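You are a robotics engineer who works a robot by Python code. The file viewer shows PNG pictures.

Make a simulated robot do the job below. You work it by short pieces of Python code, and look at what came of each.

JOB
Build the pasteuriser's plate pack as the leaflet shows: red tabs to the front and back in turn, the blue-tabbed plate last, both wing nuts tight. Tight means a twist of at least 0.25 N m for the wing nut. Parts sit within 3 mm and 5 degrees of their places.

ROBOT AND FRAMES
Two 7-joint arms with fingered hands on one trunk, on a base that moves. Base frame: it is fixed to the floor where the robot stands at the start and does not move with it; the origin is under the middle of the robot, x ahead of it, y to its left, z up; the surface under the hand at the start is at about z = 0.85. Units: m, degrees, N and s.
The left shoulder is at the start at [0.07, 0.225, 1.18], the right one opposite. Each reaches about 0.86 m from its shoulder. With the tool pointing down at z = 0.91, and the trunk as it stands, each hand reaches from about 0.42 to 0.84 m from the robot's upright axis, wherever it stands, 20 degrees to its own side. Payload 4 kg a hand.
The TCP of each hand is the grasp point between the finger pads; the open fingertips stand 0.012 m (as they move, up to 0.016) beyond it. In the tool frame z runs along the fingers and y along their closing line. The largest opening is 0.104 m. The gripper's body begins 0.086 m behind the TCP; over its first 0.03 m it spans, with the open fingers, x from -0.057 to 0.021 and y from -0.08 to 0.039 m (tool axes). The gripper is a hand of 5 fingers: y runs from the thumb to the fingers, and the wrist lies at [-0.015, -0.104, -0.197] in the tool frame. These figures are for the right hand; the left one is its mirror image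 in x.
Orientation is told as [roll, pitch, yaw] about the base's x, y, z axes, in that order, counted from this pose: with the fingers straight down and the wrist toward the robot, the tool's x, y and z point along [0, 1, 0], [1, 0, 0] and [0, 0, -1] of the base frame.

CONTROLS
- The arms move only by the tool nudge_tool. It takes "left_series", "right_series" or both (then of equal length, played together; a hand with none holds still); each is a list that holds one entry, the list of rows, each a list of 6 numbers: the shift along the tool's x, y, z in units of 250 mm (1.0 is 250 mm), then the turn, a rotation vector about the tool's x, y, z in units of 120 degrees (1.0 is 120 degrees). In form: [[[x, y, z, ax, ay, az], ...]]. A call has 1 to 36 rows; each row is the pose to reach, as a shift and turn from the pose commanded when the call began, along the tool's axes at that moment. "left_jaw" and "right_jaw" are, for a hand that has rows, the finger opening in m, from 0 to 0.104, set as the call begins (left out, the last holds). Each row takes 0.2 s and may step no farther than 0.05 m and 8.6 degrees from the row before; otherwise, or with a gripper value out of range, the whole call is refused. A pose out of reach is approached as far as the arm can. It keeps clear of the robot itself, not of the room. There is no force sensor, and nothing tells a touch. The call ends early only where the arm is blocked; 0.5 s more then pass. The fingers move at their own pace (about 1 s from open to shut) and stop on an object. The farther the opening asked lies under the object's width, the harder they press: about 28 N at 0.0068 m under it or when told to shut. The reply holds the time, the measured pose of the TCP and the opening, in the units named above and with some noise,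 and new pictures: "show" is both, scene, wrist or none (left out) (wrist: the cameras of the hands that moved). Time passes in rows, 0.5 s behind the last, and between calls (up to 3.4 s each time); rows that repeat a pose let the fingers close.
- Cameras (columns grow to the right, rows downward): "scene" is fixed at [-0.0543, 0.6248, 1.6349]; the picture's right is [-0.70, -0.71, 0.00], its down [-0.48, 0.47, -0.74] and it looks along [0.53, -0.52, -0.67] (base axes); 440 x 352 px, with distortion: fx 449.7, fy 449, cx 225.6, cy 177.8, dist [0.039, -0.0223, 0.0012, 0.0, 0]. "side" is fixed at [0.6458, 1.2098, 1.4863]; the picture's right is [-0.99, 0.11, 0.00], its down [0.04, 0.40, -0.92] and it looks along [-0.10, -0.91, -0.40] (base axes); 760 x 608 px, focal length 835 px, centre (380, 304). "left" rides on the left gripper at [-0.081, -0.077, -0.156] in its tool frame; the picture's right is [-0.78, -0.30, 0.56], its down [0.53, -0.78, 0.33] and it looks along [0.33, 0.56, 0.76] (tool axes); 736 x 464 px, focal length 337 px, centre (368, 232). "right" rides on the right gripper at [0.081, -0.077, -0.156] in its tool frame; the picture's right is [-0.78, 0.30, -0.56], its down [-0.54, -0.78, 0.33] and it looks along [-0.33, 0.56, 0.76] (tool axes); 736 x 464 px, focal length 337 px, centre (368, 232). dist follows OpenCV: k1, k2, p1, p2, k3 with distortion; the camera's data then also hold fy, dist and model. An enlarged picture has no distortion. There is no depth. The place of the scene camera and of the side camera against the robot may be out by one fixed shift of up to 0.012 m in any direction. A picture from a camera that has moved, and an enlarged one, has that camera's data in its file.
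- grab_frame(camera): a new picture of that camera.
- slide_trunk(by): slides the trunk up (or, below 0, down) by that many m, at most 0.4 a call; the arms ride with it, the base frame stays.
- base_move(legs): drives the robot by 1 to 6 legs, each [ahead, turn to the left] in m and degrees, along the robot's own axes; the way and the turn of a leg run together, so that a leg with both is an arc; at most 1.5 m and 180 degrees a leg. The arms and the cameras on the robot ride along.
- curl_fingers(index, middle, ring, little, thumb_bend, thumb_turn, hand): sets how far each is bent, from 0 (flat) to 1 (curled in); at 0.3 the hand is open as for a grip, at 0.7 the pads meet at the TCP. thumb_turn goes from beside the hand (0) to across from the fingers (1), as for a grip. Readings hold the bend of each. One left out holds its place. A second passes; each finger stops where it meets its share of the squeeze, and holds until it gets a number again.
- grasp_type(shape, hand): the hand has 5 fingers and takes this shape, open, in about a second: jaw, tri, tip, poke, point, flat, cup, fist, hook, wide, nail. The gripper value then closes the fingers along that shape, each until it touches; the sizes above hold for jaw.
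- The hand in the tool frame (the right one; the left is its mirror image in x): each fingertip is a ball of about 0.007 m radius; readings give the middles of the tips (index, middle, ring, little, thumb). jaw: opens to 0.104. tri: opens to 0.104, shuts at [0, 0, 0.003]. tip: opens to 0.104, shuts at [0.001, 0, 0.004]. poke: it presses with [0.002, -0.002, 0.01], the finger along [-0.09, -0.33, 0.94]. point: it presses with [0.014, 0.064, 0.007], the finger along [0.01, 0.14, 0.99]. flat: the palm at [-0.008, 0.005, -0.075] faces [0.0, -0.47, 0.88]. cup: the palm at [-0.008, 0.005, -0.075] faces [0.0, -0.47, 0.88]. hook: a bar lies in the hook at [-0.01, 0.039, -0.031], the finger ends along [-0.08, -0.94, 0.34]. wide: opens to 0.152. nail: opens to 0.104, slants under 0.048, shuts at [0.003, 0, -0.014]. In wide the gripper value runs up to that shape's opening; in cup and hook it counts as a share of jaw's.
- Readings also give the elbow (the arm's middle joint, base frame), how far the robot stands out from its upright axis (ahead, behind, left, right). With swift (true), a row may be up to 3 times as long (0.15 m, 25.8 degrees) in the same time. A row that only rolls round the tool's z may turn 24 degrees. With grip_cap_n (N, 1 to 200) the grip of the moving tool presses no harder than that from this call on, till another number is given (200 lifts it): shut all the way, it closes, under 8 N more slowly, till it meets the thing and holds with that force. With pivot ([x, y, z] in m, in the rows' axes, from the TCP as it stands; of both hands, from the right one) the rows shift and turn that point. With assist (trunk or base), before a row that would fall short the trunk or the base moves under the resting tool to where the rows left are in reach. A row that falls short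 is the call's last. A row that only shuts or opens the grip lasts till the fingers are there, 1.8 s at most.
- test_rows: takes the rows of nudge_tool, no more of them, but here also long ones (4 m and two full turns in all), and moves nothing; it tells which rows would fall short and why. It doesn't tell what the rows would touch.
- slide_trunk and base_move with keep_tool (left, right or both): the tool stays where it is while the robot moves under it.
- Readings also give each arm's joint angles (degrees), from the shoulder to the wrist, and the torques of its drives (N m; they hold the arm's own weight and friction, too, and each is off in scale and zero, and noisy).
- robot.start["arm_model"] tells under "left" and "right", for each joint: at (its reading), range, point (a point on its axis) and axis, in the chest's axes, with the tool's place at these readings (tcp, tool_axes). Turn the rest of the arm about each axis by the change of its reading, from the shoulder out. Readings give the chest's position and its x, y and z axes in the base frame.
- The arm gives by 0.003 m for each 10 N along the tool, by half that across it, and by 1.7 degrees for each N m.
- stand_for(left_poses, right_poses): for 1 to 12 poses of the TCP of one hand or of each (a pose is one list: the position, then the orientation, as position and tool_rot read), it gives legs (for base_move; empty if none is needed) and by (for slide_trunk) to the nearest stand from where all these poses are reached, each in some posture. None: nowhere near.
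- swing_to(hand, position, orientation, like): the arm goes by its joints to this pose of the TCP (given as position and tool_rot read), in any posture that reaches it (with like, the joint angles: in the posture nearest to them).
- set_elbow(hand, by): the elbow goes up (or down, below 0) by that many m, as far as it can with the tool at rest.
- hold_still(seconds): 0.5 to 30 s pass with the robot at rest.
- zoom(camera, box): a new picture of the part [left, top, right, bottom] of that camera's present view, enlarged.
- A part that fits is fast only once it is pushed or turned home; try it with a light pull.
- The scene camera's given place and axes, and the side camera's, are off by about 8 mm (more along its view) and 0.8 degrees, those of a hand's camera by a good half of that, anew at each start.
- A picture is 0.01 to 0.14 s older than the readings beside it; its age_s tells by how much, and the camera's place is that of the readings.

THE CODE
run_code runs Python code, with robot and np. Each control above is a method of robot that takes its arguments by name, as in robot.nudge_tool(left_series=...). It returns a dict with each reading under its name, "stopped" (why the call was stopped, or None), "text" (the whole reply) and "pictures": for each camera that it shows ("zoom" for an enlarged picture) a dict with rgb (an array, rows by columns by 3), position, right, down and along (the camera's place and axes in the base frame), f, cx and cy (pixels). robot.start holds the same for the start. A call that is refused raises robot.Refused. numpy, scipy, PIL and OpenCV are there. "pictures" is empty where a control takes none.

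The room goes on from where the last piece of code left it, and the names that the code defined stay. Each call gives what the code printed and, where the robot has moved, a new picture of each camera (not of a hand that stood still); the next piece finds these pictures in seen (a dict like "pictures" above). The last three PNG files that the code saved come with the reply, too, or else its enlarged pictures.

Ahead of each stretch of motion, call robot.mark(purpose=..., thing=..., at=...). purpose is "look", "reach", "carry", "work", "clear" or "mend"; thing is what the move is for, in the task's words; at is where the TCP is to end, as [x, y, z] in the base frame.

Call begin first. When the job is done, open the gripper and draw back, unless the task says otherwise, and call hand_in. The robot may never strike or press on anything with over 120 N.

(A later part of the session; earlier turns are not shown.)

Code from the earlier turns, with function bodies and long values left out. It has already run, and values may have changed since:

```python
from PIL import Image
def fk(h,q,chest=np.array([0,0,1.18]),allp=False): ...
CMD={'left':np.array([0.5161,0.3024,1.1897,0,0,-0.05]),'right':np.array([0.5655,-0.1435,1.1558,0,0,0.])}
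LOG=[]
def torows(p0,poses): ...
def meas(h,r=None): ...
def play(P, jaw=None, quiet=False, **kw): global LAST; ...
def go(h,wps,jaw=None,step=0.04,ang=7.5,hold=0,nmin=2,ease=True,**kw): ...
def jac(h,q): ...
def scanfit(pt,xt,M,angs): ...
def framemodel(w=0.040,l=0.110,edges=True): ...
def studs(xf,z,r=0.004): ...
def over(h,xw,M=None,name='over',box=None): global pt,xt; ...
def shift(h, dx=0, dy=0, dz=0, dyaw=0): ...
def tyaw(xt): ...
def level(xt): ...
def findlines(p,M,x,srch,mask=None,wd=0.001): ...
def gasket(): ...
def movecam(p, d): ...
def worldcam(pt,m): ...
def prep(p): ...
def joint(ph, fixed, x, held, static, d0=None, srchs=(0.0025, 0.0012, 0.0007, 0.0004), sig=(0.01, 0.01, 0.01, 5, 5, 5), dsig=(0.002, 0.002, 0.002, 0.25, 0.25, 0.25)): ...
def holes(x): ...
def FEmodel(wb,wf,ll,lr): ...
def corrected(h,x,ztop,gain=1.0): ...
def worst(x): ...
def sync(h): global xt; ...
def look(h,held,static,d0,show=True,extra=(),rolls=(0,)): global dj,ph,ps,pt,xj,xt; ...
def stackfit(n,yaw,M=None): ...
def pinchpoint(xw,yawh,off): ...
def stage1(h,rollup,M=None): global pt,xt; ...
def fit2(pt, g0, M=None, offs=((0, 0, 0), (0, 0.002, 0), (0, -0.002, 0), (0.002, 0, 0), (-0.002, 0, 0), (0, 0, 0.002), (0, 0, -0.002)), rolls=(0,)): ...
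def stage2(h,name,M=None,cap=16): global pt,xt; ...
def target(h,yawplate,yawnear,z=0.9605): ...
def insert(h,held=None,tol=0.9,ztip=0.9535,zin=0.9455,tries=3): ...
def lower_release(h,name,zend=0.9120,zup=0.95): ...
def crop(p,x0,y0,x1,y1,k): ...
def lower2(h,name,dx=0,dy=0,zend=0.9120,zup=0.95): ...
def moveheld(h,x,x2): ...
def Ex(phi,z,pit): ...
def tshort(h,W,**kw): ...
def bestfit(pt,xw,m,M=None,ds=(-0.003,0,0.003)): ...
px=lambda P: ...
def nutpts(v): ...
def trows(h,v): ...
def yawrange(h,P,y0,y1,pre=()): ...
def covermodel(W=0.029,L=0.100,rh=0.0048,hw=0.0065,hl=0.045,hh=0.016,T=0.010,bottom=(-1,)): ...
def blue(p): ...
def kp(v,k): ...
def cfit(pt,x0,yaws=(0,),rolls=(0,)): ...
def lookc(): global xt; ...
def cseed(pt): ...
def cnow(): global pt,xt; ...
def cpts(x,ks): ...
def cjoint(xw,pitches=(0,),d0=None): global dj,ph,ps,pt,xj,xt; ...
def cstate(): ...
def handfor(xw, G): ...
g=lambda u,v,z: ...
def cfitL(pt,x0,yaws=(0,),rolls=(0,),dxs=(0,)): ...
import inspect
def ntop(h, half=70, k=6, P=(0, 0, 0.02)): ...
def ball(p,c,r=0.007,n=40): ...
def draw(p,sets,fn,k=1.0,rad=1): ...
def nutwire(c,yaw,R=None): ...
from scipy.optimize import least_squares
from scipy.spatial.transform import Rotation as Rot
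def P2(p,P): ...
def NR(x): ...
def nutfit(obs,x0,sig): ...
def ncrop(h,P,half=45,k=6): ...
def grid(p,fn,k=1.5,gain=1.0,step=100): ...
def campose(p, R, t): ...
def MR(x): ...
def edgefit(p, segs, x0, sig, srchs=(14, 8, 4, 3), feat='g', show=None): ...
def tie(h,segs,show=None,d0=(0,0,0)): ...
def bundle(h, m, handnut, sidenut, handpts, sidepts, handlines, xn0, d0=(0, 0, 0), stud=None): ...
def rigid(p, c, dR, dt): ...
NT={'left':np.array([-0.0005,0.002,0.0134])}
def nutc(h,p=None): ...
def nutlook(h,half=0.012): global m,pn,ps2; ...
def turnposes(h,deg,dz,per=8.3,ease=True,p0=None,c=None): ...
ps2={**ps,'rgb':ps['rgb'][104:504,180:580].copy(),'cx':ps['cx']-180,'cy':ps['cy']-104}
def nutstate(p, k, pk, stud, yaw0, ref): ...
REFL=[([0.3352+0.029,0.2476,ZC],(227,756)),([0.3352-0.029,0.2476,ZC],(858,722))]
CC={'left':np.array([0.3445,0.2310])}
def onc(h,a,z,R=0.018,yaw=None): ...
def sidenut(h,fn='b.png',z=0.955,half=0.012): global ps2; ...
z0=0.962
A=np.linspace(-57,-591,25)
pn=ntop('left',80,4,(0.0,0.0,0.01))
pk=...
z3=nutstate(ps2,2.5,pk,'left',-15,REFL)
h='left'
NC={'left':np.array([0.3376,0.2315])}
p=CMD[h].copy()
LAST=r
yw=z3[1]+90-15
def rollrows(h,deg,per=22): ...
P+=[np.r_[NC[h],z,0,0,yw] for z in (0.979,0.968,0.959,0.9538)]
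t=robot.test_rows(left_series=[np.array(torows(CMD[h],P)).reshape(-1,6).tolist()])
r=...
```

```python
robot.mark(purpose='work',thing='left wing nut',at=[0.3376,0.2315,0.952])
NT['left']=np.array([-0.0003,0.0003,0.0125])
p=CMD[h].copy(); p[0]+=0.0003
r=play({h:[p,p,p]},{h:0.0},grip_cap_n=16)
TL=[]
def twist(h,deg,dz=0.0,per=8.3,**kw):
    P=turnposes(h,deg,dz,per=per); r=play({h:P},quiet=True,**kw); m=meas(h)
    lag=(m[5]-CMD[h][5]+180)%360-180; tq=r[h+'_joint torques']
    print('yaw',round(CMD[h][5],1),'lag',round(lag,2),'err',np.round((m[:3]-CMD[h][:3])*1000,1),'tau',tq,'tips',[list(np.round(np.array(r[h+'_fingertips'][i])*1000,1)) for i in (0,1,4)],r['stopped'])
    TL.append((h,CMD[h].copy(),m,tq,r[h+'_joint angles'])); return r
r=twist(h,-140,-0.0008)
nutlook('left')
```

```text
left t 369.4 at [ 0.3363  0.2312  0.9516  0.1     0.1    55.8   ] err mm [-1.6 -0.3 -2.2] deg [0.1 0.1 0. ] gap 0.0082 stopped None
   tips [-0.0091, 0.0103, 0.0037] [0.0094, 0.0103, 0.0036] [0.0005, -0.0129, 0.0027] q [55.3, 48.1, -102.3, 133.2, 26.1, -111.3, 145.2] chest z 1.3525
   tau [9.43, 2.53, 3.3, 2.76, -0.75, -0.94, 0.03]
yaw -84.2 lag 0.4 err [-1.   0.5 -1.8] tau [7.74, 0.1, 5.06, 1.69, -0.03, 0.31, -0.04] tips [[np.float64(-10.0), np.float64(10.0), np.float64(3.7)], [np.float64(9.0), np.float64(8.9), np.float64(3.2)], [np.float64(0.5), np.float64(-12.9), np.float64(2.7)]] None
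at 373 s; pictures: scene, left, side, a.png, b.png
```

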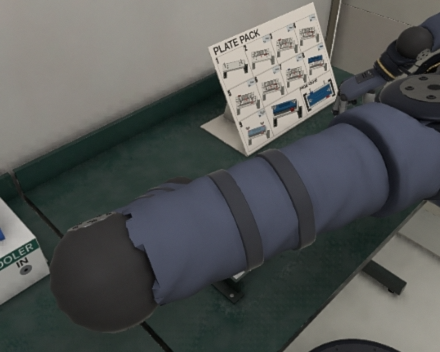

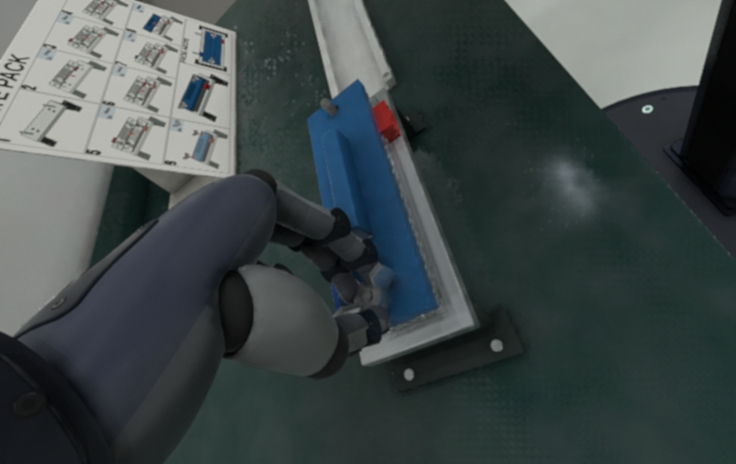

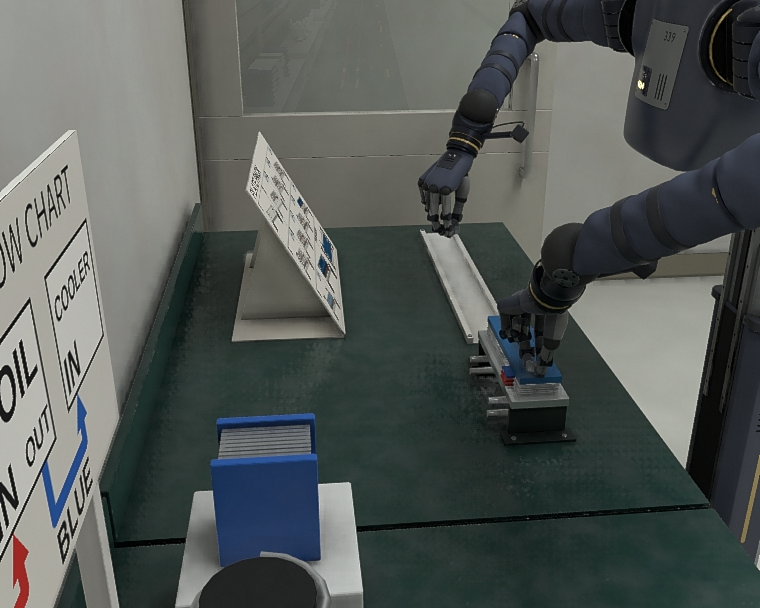

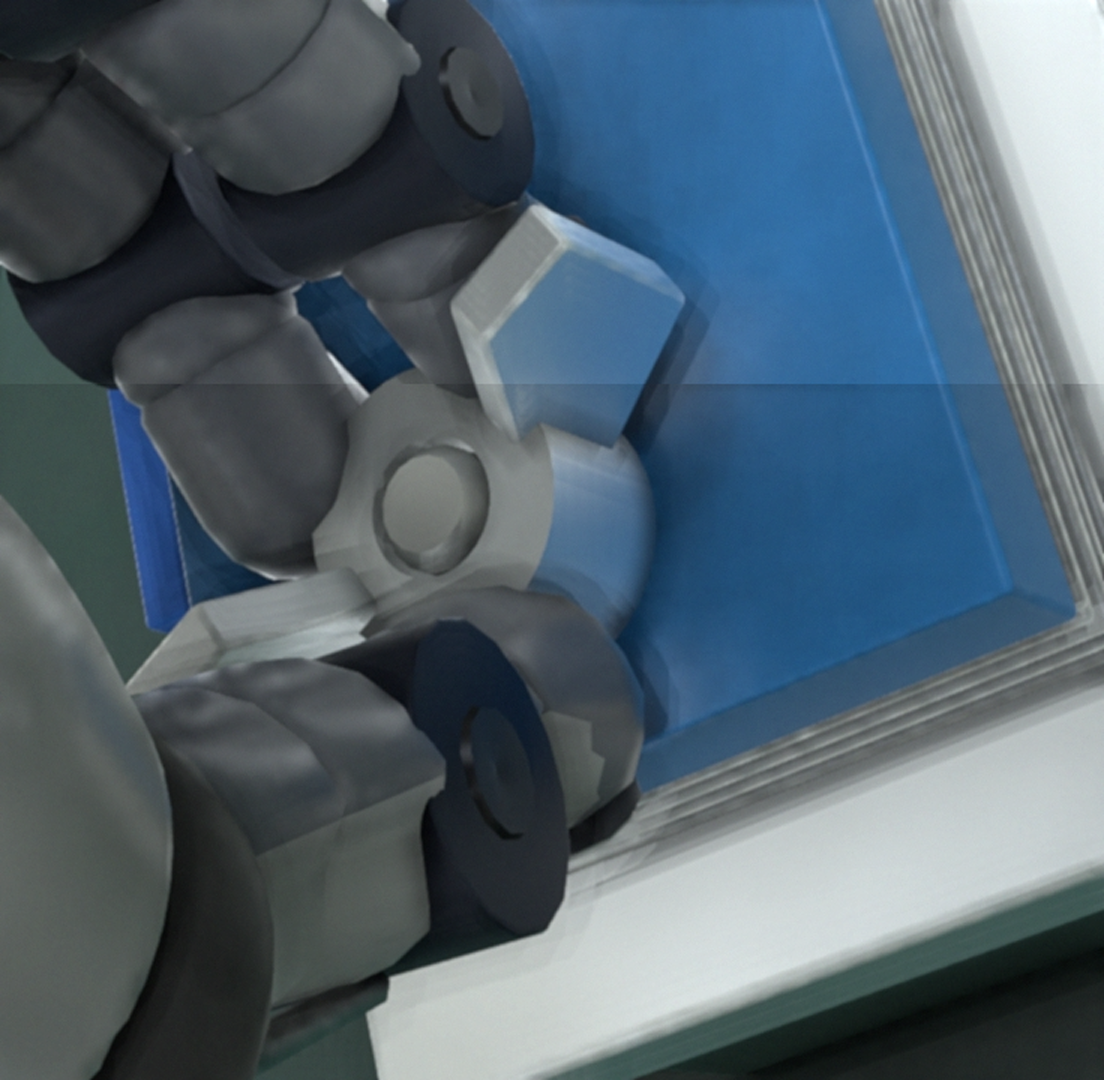

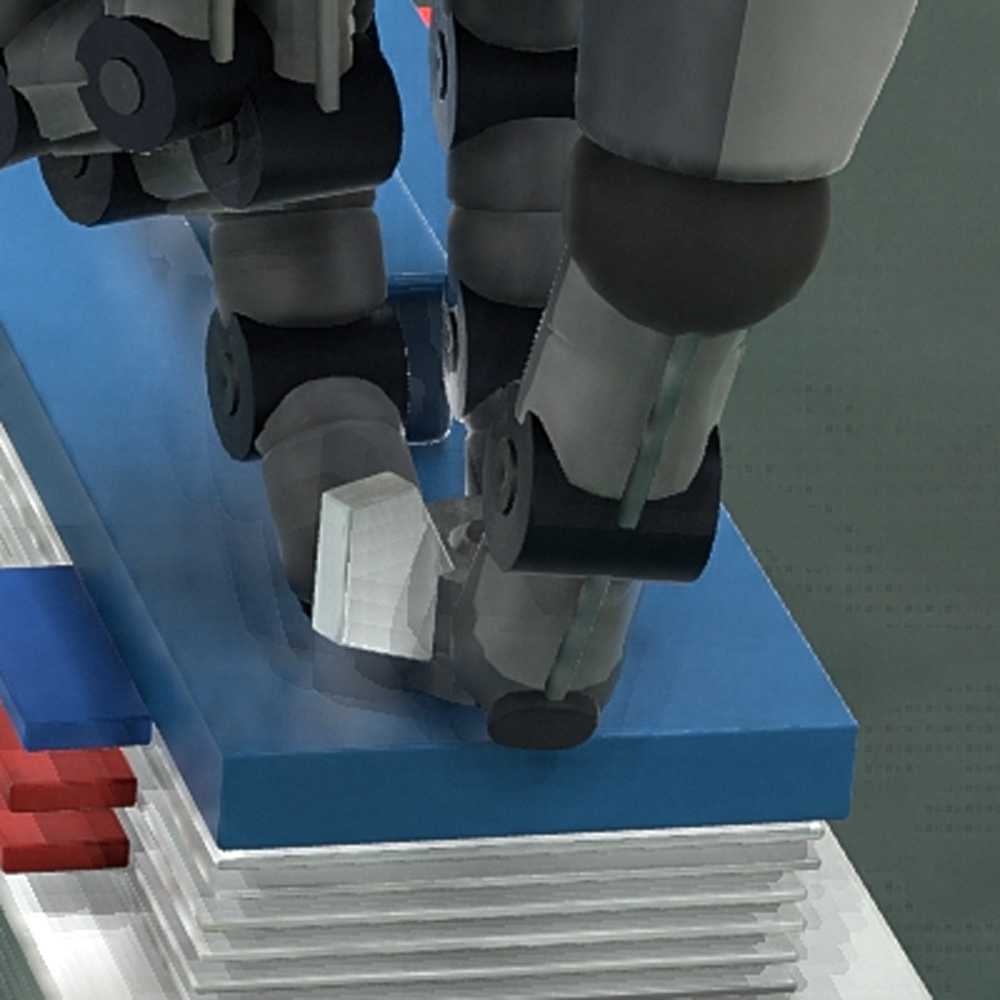

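```python
np.set_printoptions(legacy='1.25')
for i in range(5):
    r=twist(h,-20,0.0001)
    tq=TL[-1][3]; lag=(TL[-1][2][5]-CMD[h][5]+180)%360-180
    if tq[6]<-0.17 or lag>0.85: break
nutlook('left')
```

```text
yaw -104.2 lag 0.2 err [-1.   0.5 -1.7] tau [8.0, 0.71, 4.42, 1.18, 0.12, -0.35, 0.04] tips [[-9.0, 11.4, 4.4], [9.7, 9.4, 5.1], [0.2, -13.1, 2.8]] None
yaw -124.2 lag -0.1 err [-1.1  0.4 -2.1] tau [9.57, 0.96, 4.16, 1.37, 0.16, -0.46, 0.11] tips [[-9.0, 11.4, 4.4], [8.7, 9.9, 3.2], [0.2, -13.1, 2.8]] None
yaw -144.2 lag 0.1 err [ 0.1  0.3 -0.7] tau [10.84, 1.61, 4.28, 0.19, -0.05, -1.03, 0.12] tips [[-10.1, 10.3, 3.9], [9.2, 9.7, 3.7], [0.2, -13.1, 2.8]] None
yaw -164.2 lag 0.1 err [ 0.8 -0.8 -3.6] tau [13.38, 1.14, 3.58, 0.6, -0.24, -1.79, 0.27] tips [[-10.8, 8.9, 3.4], [8.1, 8.8, 3.5], [0.0, -10.7, 1.8]] None
yaw -184.2 lag 0.2 err [-2.1 -1.2 -3.3] tau [14.74, 0.88, 3.8, -0.08, -0.58, -1.76, 0.15] tips [[-10.8, 8.9, 3.4], [8.1, 8.8, 3.5], [-0.5, -10.6, 2.1]] None
at 378 s; pictures: scene, left, side, a.png, b.png
```

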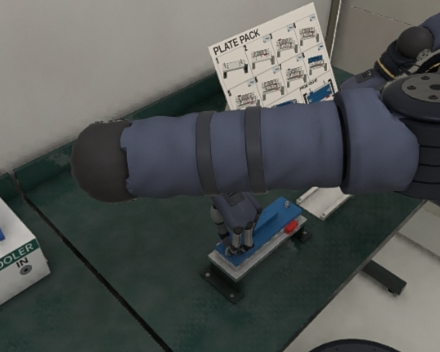

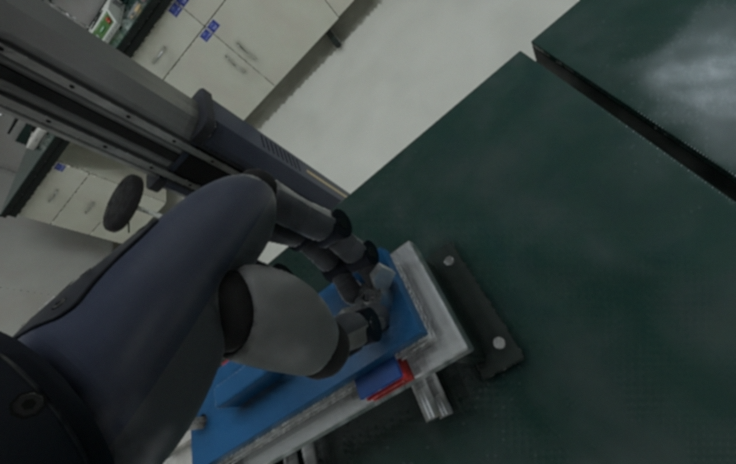

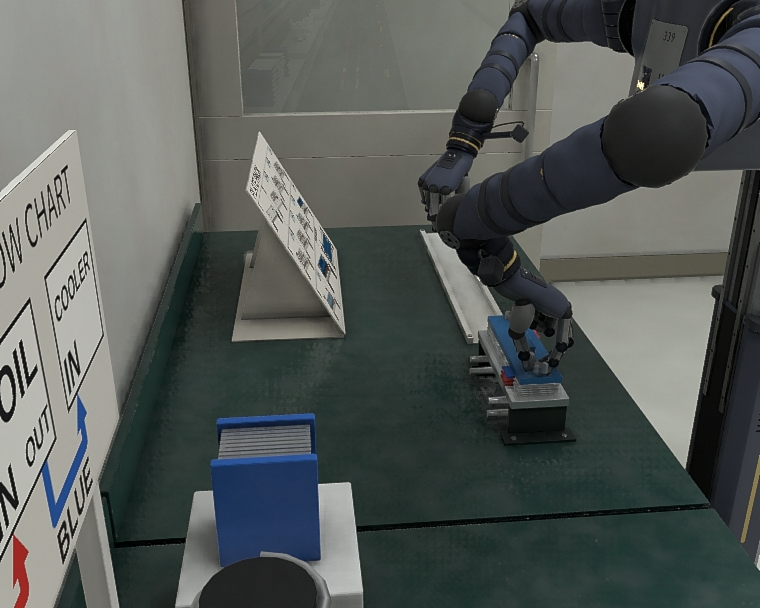

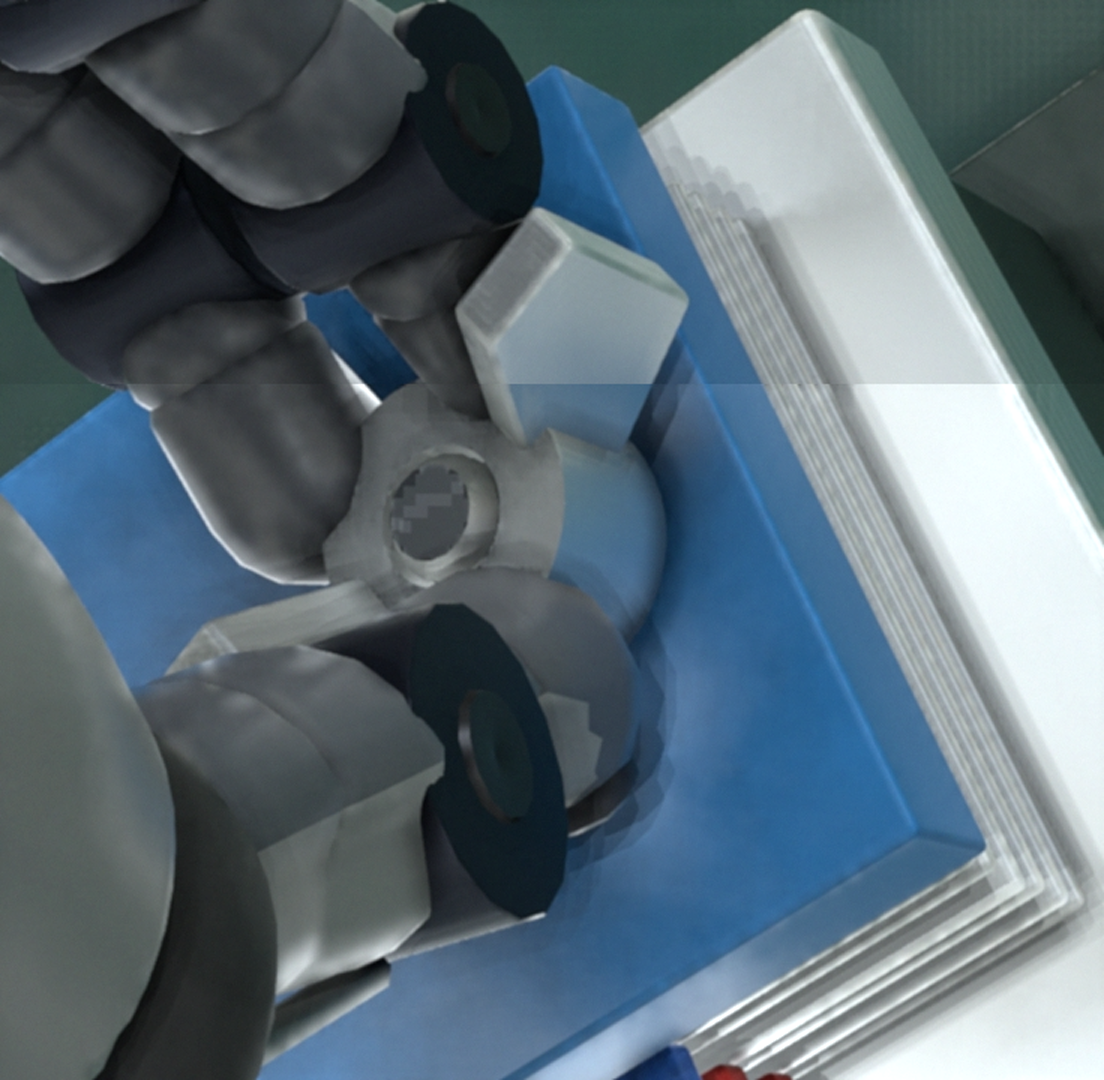

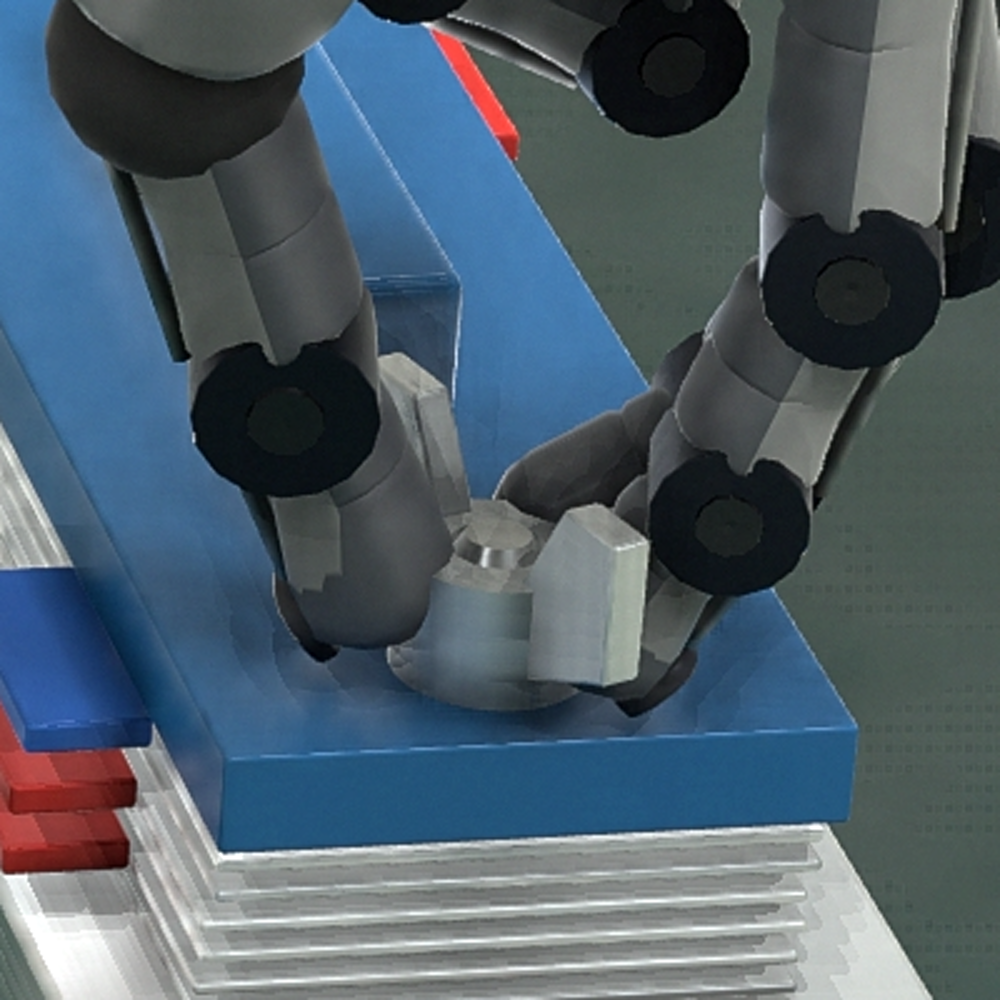

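```python
print(type(LOG),len(LOG)); print(type(LOG[-1])); print(str(LOG[-1])[:900])
am=robot.start['arm_model']['left']; print(am if len(str(am))<2500 else str(am)[:2500])
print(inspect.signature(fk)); print([k for k in LAST.keys()])
```

```text
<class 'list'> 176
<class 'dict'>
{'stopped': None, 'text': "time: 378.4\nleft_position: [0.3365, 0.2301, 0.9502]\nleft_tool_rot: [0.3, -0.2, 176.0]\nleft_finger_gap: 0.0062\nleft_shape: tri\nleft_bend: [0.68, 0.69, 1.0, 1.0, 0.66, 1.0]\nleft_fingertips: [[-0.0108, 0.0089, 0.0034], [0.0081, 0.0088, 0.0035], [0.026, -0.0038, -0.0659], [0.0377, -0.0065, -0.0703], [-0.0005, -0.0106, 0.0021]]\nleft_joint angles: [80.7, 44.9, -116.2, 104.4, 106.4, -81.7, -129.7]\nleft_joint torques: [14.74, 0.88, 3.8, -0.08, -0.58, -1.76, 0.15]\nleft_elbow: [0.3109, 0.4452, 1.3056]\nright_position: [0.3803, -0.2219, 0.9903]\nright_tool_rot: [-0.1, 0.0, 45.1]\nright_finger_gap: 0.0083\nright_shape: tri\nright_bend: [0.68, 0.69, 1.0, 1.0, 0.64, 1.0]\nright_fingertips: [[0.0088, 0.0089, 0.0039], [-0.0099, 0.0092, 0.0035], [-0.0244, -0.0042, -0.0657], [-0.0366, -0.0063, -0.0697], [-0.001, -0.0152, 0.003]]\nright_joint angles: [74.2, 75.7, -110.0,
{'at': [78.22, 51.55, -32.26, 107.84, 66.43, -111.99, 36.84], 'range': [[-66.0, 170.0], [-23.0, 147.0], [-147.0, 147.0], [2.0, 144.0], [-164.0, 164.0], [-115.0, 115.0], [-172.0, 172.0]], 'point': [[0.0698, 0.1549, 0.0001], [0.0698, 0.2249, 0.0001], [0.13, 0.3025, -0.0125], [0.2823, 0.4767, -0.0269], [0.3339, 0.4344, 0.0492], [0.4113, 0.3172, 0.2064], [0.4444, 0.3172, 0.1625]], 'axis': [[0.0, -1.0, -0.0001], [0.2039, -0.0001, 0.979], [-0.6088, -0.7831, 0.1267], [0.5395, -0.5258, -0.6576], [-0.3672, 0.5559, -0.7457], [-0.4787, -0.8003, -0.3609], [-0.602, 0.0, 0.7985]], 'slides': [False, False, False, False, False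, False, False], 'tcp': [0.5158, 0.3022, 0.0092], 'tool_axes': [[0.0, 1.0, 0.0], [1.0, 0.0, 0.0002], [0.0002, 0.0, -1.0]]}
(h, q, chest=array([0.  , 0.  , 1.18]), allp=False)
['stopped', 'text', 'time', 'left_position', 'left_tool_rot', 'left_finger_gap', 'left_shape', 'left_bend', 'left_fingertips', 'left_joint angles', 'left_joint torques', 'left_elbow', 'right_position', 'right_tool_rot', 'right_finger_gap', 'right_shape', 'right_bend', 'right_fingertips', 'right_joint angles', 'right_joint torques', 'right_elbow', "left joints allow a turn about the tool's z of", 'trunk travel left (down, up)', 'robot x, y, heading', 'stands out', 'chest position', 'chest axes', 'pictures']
at 378 s; pictures: none, as the robot has not moved
```

```python
def chain(h,q):
    am=robot.start['arm_model'][h]; R=np.eye(3); t=np.zeros(3); out=[]
    for j in range(7):
        a=R@np.array(am['axis'][j]); a/=np.linalg.norm(a); p=R@np.array(am['point'][j])+t
        Rj=Rot.from_rotvec(a*np.radians(q[j]-am['at'][j])).as_matrix()
        R=Rj@R; t=Rj@(t-p)+p; out.append((a,p,R.copy()))
    return out,R@np.array(am['tcp'])+t, R@np.array(am['tool_axes']).T
def greg(h,q):
    ch,tcp,Rt=chain(h,q); Y=np.zeros((7,28+7)); g=np.array([0,0,9.81])
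    for j in range(7):
        a,p,_=ch[j]
        for k in range(j,7):
            Y[j,4*k]=a@np.cross(ch[k][1]-p,g)
            for i in range(3): Y[j,4*k+1+i]=a@np.cross(ch[k][2][:,i],g)
        Y[j,28+j]=1
    return Y
GP={}
def gfit(h,idx):
    Q=np.array([LOG[i][h+'_joint angles'] for i in idx]); Tq=np.array([LOG[i][h+'_joint torques'] for i in idx])
    Y=np.array([greg(h,q) for q in Q]); sg=np.array([0.5,0.5,0.4,0.35,0.12,0.12,0.03])
    f=lambda z: np.r_[(((Y[:,:,:28]@z[:28])*(1+z[35:])+z[28:35]-Tq)/sg).ravel(),z[:28]/np.tile([3,0.5,0.5,0.5],7),z[28:35]/sg/2,z[35:]/0.05]
    s=least_squares(f,np.zeros(42),loss='soft_l1'); z=s.x
    res=Tq-((Y[:,:,:28]@z[:28])*(1+z[35:])+z[28:35])
    print(h,len(idx),'mad',np.round(1.48*np.median(abs(res),0),3),'zero',np.round(z[28:35],2),'scale',np.round(z[35:],3)); GP[h]=(z,1.48*np.median(abs(res),0)); return res
idx=[i for i,r_ in enumerate(LOG) if 'left_joint torques' in r_]
nL=len(LOG)
resL=gfit('left',[i for i in idx if i<nL-6]); resR=gfit('right',idx)
def wrench(h,r,cm=(0,0,0.004),smxy=0.08,pr=True):
    q=r[h+'_joint angles']; z,sg=GP[h]; Y=greg(h,q)
    res=(np.array(r[h+'_joint torques'])-z[28:35])/(1+z[35:])-Y[:,:28]@z[:28]
    ch,tcp,Rt=chain(h,q); c=tcp+Rt@np.array(cm)
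    J=np.array([np.r_[np.cross(a,c-p),a] for a,p,_ in ch])
    A=np.vstack([J/sg[:,None],np.diag([1/30,1/30,1/30,1/smxy,1/smxy,1/3])]); b=np.r_[res/sg,np.zeros(6)]
    w=np.linalg.lstsq(A,b,rcond=None)[0]; sd=np.sqrt(np.diag(np.linalg.inv(A.T@A)))
    if pr: print('t',r['time'],'yaw',r[h+'_tool_rot'][2],'F',np.round(w[:3],1),'Mxy',np.round(w[3:5],2),'cw twist',round(-w[5],3),'+-',round(sd[5],3),'chi',round(np.linalg.norm(A@w-b),1))
    return w
for r_ in LOG[-24:]: wrench('left',r_)
```

```text
left 170 mad [0.488 0.466 0.419 0.467 0.114 0.105 0.048] zero [-0.26 -1.38 -0.92 -0.37 -0.03 -0.26  0.01] scale [ 0.004 -0.083 -0.006  0.017  0.004  0.022  0.   ]
right 176 mad [0.339 0.342 0.222 0.258 0.047 0.042 0.036] zero [-0.59  0.14  0.33  0.17 -0.08  0.02  0.01] scale [ 0.004 -0.001 -0.021  0.013  0.005  0.001 -0.002]
t 312.7 yaw -114.0 F [-0.2 -0.4  0.3] Mxy [ 0.01 -0.01] cw twist 0.022 +- 0.069 chi 1.0
t 314.4 yaw -114.0 F [-0.2 -0.5 -0. ] Mxy [0.01 0.  ] cw twist -0.031 +- 0.069 chi 0.7
t 315.9 yaw -114.0 F [-0.  -0.   0.9] Mxy [ 0.01 -0.  ] cw twist -0.027 +- 0.069 chi 0.5
t 318.1 yaw -114.0 F [-0.1 -0.4  0.1] Mxy [ 0.01 -0.  ] cw twist -0.02 +- 0.069 chi 0.6
t 324.1 yaw 5.2 F [-0.4  0.1  2. ] Mxy [0.01 0.01] cw twist 0.03 +- 0.07 chi 1.3
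t 325.6 yaw 5.0 F [-0.4 -0.1  1.5] Mxy [ 0. -0.] cw twist 0.046 +- 0.072 chi 0.5
t 327.0 yaw 5.0 F [0.3 0.  0.1] Mxy [0.02 0.01] cw twist -0.034 +- 0.072 chi 1.5
t 327.9 yaw 5.0 F [-0.4 -0.3  1.6] Mxy [ 0.01 -0.01] cw twist 0.002 +- 0.072 chi 0.7
t 329.1 yaw 5.0 F [ 0.6 -1.3 -4.6] Mxy [-0.01 -0.  ] cw twist 0.034 +- 0.072 chi 0.8
t 332.8 yaw -124.7 F [ 0.9  0.2 -1.9] Mxy [0.01 0.01] cw twist 0.083 +- 0.069 chi 1.0
t 337.1 yaw 85.5 F [ 0.6 -0.6 -2.5] Mxy [-0.   -0.01] cw twist 0.066 +- 0.072 chi 1.0
t 340.9 yaw -179.9 F [-0.  -0.4  0. ] Mxy [ 0.02 -0.02] cw twist -0.036 +- 0.067 chi 1.4
t 350.2 yaw -179.9 F [  5.9  10.2 -12.5] Mxy [ 0.01 -0.  ] cw twist 0.159 +- 0.068 chi 0.8
t 352.0 yaw 179.9 F [0.1 0.1 0.6] Mxy [-0.01  0.  ] cw twist 0.041 +- 0.067 chi 0.5
t 358.1 yaw 179.9 F [ 1.3 -0.9  0.5] Mxy [ 0.01 -0.  ] cw twist -0.016 +- 0.067 chi 0.7
t 359.7 yaw 179.9 F [ 0.2 -0.2  0.9] Mxy [ 0.02 -0.  ] cw twist -0.007 +- 0.067 chi 0.8
t 367.5 yaw 55.8 F [ 0.3 -0.1  0.1] Mxy [-0.01 -0.  ] cw twist 0.032 +- 0.074 chi 1.1
t 369.4 yaw 55.8 F [0.6 1.5 0.3] Mxy [-0.02  0.  ] cw twist -0.011 +- 0.074 chi 1.3
t 373.3 yaw -83.8 F [ 0.1 -0.1  1.1] Mxy [0.01 0.01] cw twist 0.085 +- 0.075 chi 1.3
t 374.3 yaw -104.0 F [-1.2  1.   0.2] Mxy [0.01 0.01] cw twist 0.033 +- 0.07 chi 1.4
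t 375.3 yaw -124.3 F [-1.   1.3 -0. ] Mxy [ 0.02 -0.01] cw twist -0.048 +- 0.068 chi 1.2
t 376.5 yaw -144.1 F [-0.6  4.1  1.4] Mxy [-0.01 -0.  ] cw twist -0.0 +- 0.067 chi 1.5
t 377.5 yaw -164.1 F [-0.3  6.2  4.3] Mxy [ 0.04 -0.02] cw twist 0.037 +- 0.067 chi 2.1
t 378.4 yaw 176.0 F [1.9 5.8 3.9] Mxy [ 0.02 -0.01] cw twist 0.154 +- 0.067 chi 1.5
at 378 s; pictures: none, as the robot has not moved
```

```python
def twist2(h,deg,dt=(0,0,0),per=8.3,**kw):
    P=turnposes(h,deg,0,per=per); n=len(P)
    P=[p+np.r_[np.array(dt)*(i+1)/n,0,0,0] for i,p in enumerate(P)]
    r=play({h:P},quiet=True,**kw); m=meas(h); lag=(m[5]-CMD[h][5]+180)%360-180
    print('lag',round(lag,2),'err',np.round((m[:3]-CMD[h][:3])*1000,1),'tips',[list(np.round(np.array(r[h+'_fingertips'][i])*1000,1)) for i in (0,1,4)],r['stopped'])
    return r,wrench(h,r)
ims=[]
for i in range(2):
    r,w=twist2(h,-15,(0,-0.0005,-0.0004))
    p_=ntop(h,45,6,(0,0,0.008)); ims.append(np.clip(p_['rgb'][:540,:540]*1.5,0,255).astype(np.uint8))
    if -w[5]>0.45: break
Image.fromarray(np.hstack(ims)).save('c.png')
nutlook('left')
```

```text
lag 0.1 err [-1.8 -0.1 -1. ] tips [[-10.8, 8.9, 3.4], [8.0, 7.5, 3.0], [-2.3, -11.7, 2.4]] None
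t 379.4 yaw 160.9 F [3.  4.2 3.7] Mxy [ 0.02 -0.02] cw twist 0.101 +- 0.067 chi 1.2
lag 0.1 err [-2.4  0.2 -1.8] tips [[-8.6, 9.5, 3.6], [9.0, 8.0, 3.5], [-2.1, -10.9, 3.2]] None
t 380.3 yaw 145.9 F [3.  2.6 1.6] Mxy [ 0. -0.] cw twist 0.085 +- 0.068 chi 0.5
at 380 s; pictures: scene, left, side, c.png, a.png, b.png
```

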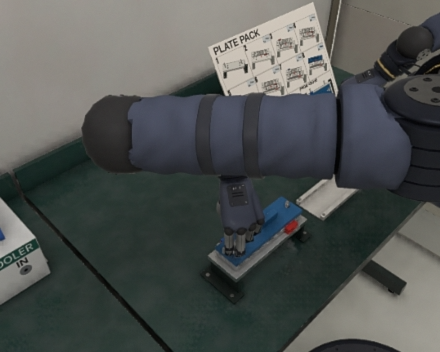

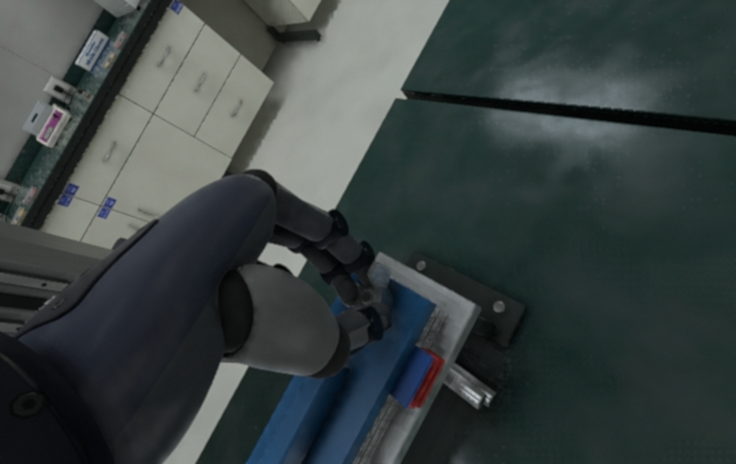

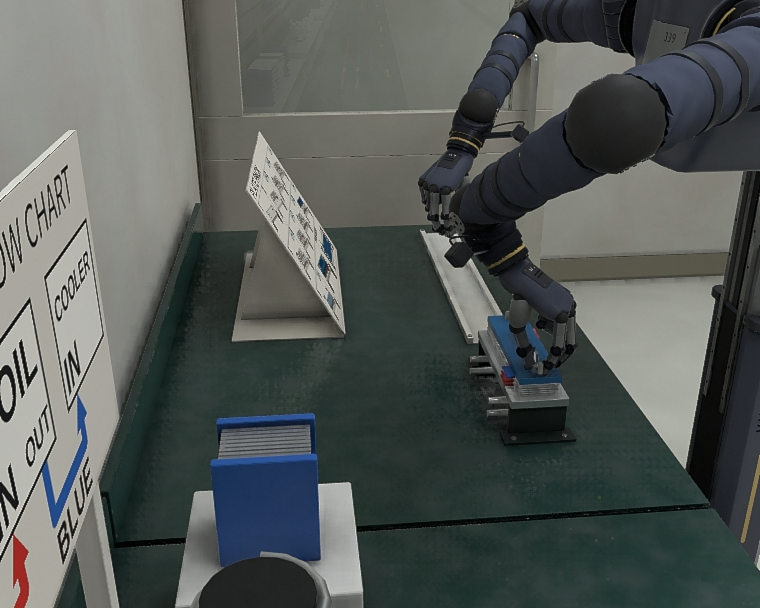

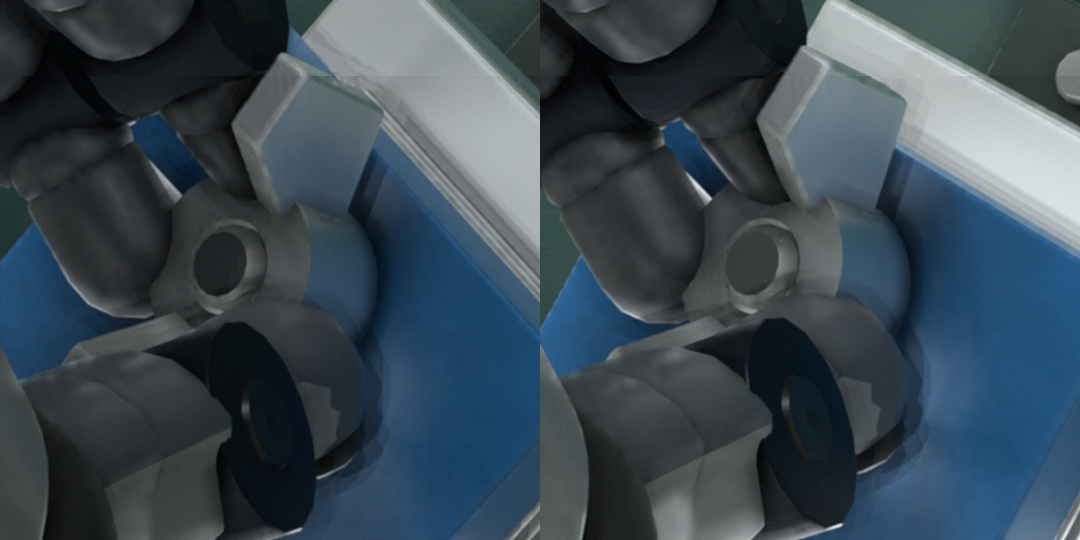

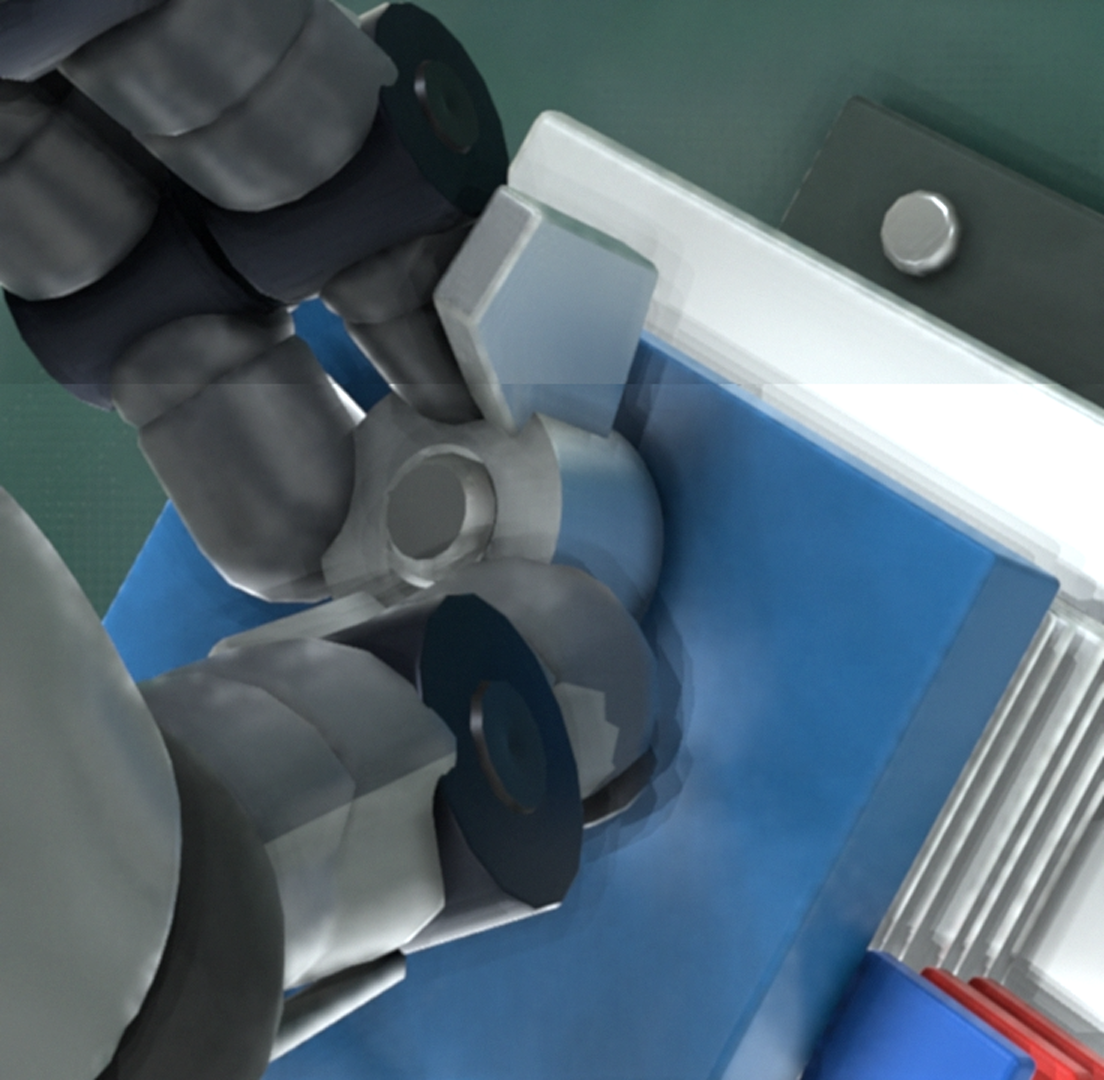

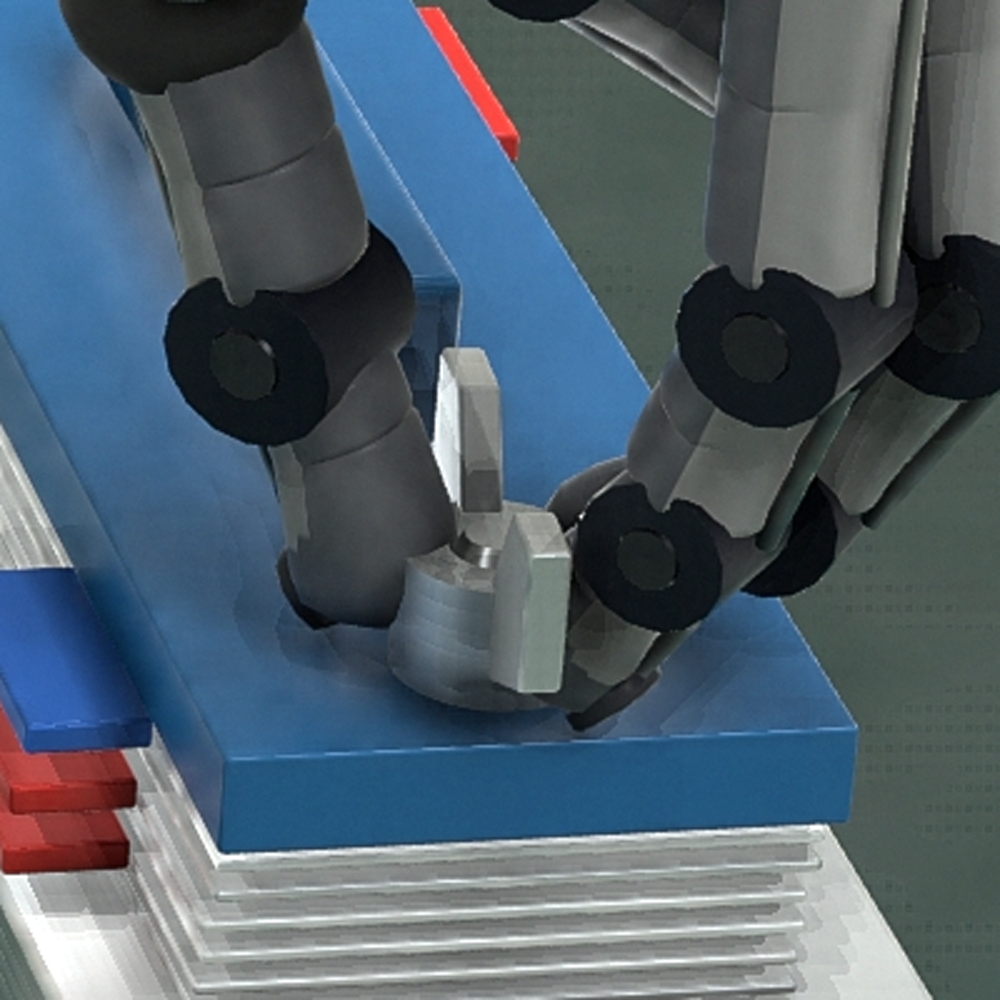

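```python
ims=[]
for i in range(3):
    r,w=twist2(h,-16,(-0.0004,-0.0002,0),**({'grip_cap_n':21} if i==0 else {}))
    p_=ntop(h,45,6,(0,0,0.008)); ims.append(np.clip(p_['rgb'][:540,:540]*1.5,0,255).astype(np.uint8))
    if -w[5]>0.42 or np.linalg.norm(w[:3])>18: break
Image.fromarray(np.hstack(ims)).save('c.png')
nutlook('left')
```

```text
lag 0.2 err [-2.4  0.4 -0.1] tips [[-8.2, 9.9, 4.1], [9.0, 8.0, 3.5], [-2.9, -11.0, 3.2]] None
t 381.0 yaw 130.0 F [5.  3.5 3.2] Mxy [-0.   -0.02] cw twist 0.09 +- 0.069 chi 1.5
lag 0.3 err [-3.5  1.4 -2. ] tips [[-8.2, 9.9, 4.1], [9.2, 7.1, 3.5], [-2.8, -11.8, 3.3]] None
t 381.8 yaw 114.1 F [4.3 1.5 2.2] Mxy [ 0.   -0.02] cw twist 0.164 +- 0.069 chi 1.0
lag 0.2 err [-3.2  1.  -2.4] tips [[-8.2, 9.9, 4.1], [8.3, 7.8, 3.1], [-2.1, -10.7, 3.2]] None
t 382.6 yaw 98.0 F [4.2 1.  1.3] Mxy [ 0.01 -0.02] cw twist 0.237 +- 0.07 chi 1.3
at 383 s; pictures: scene, left, side, c.png, a.png, b.png
```

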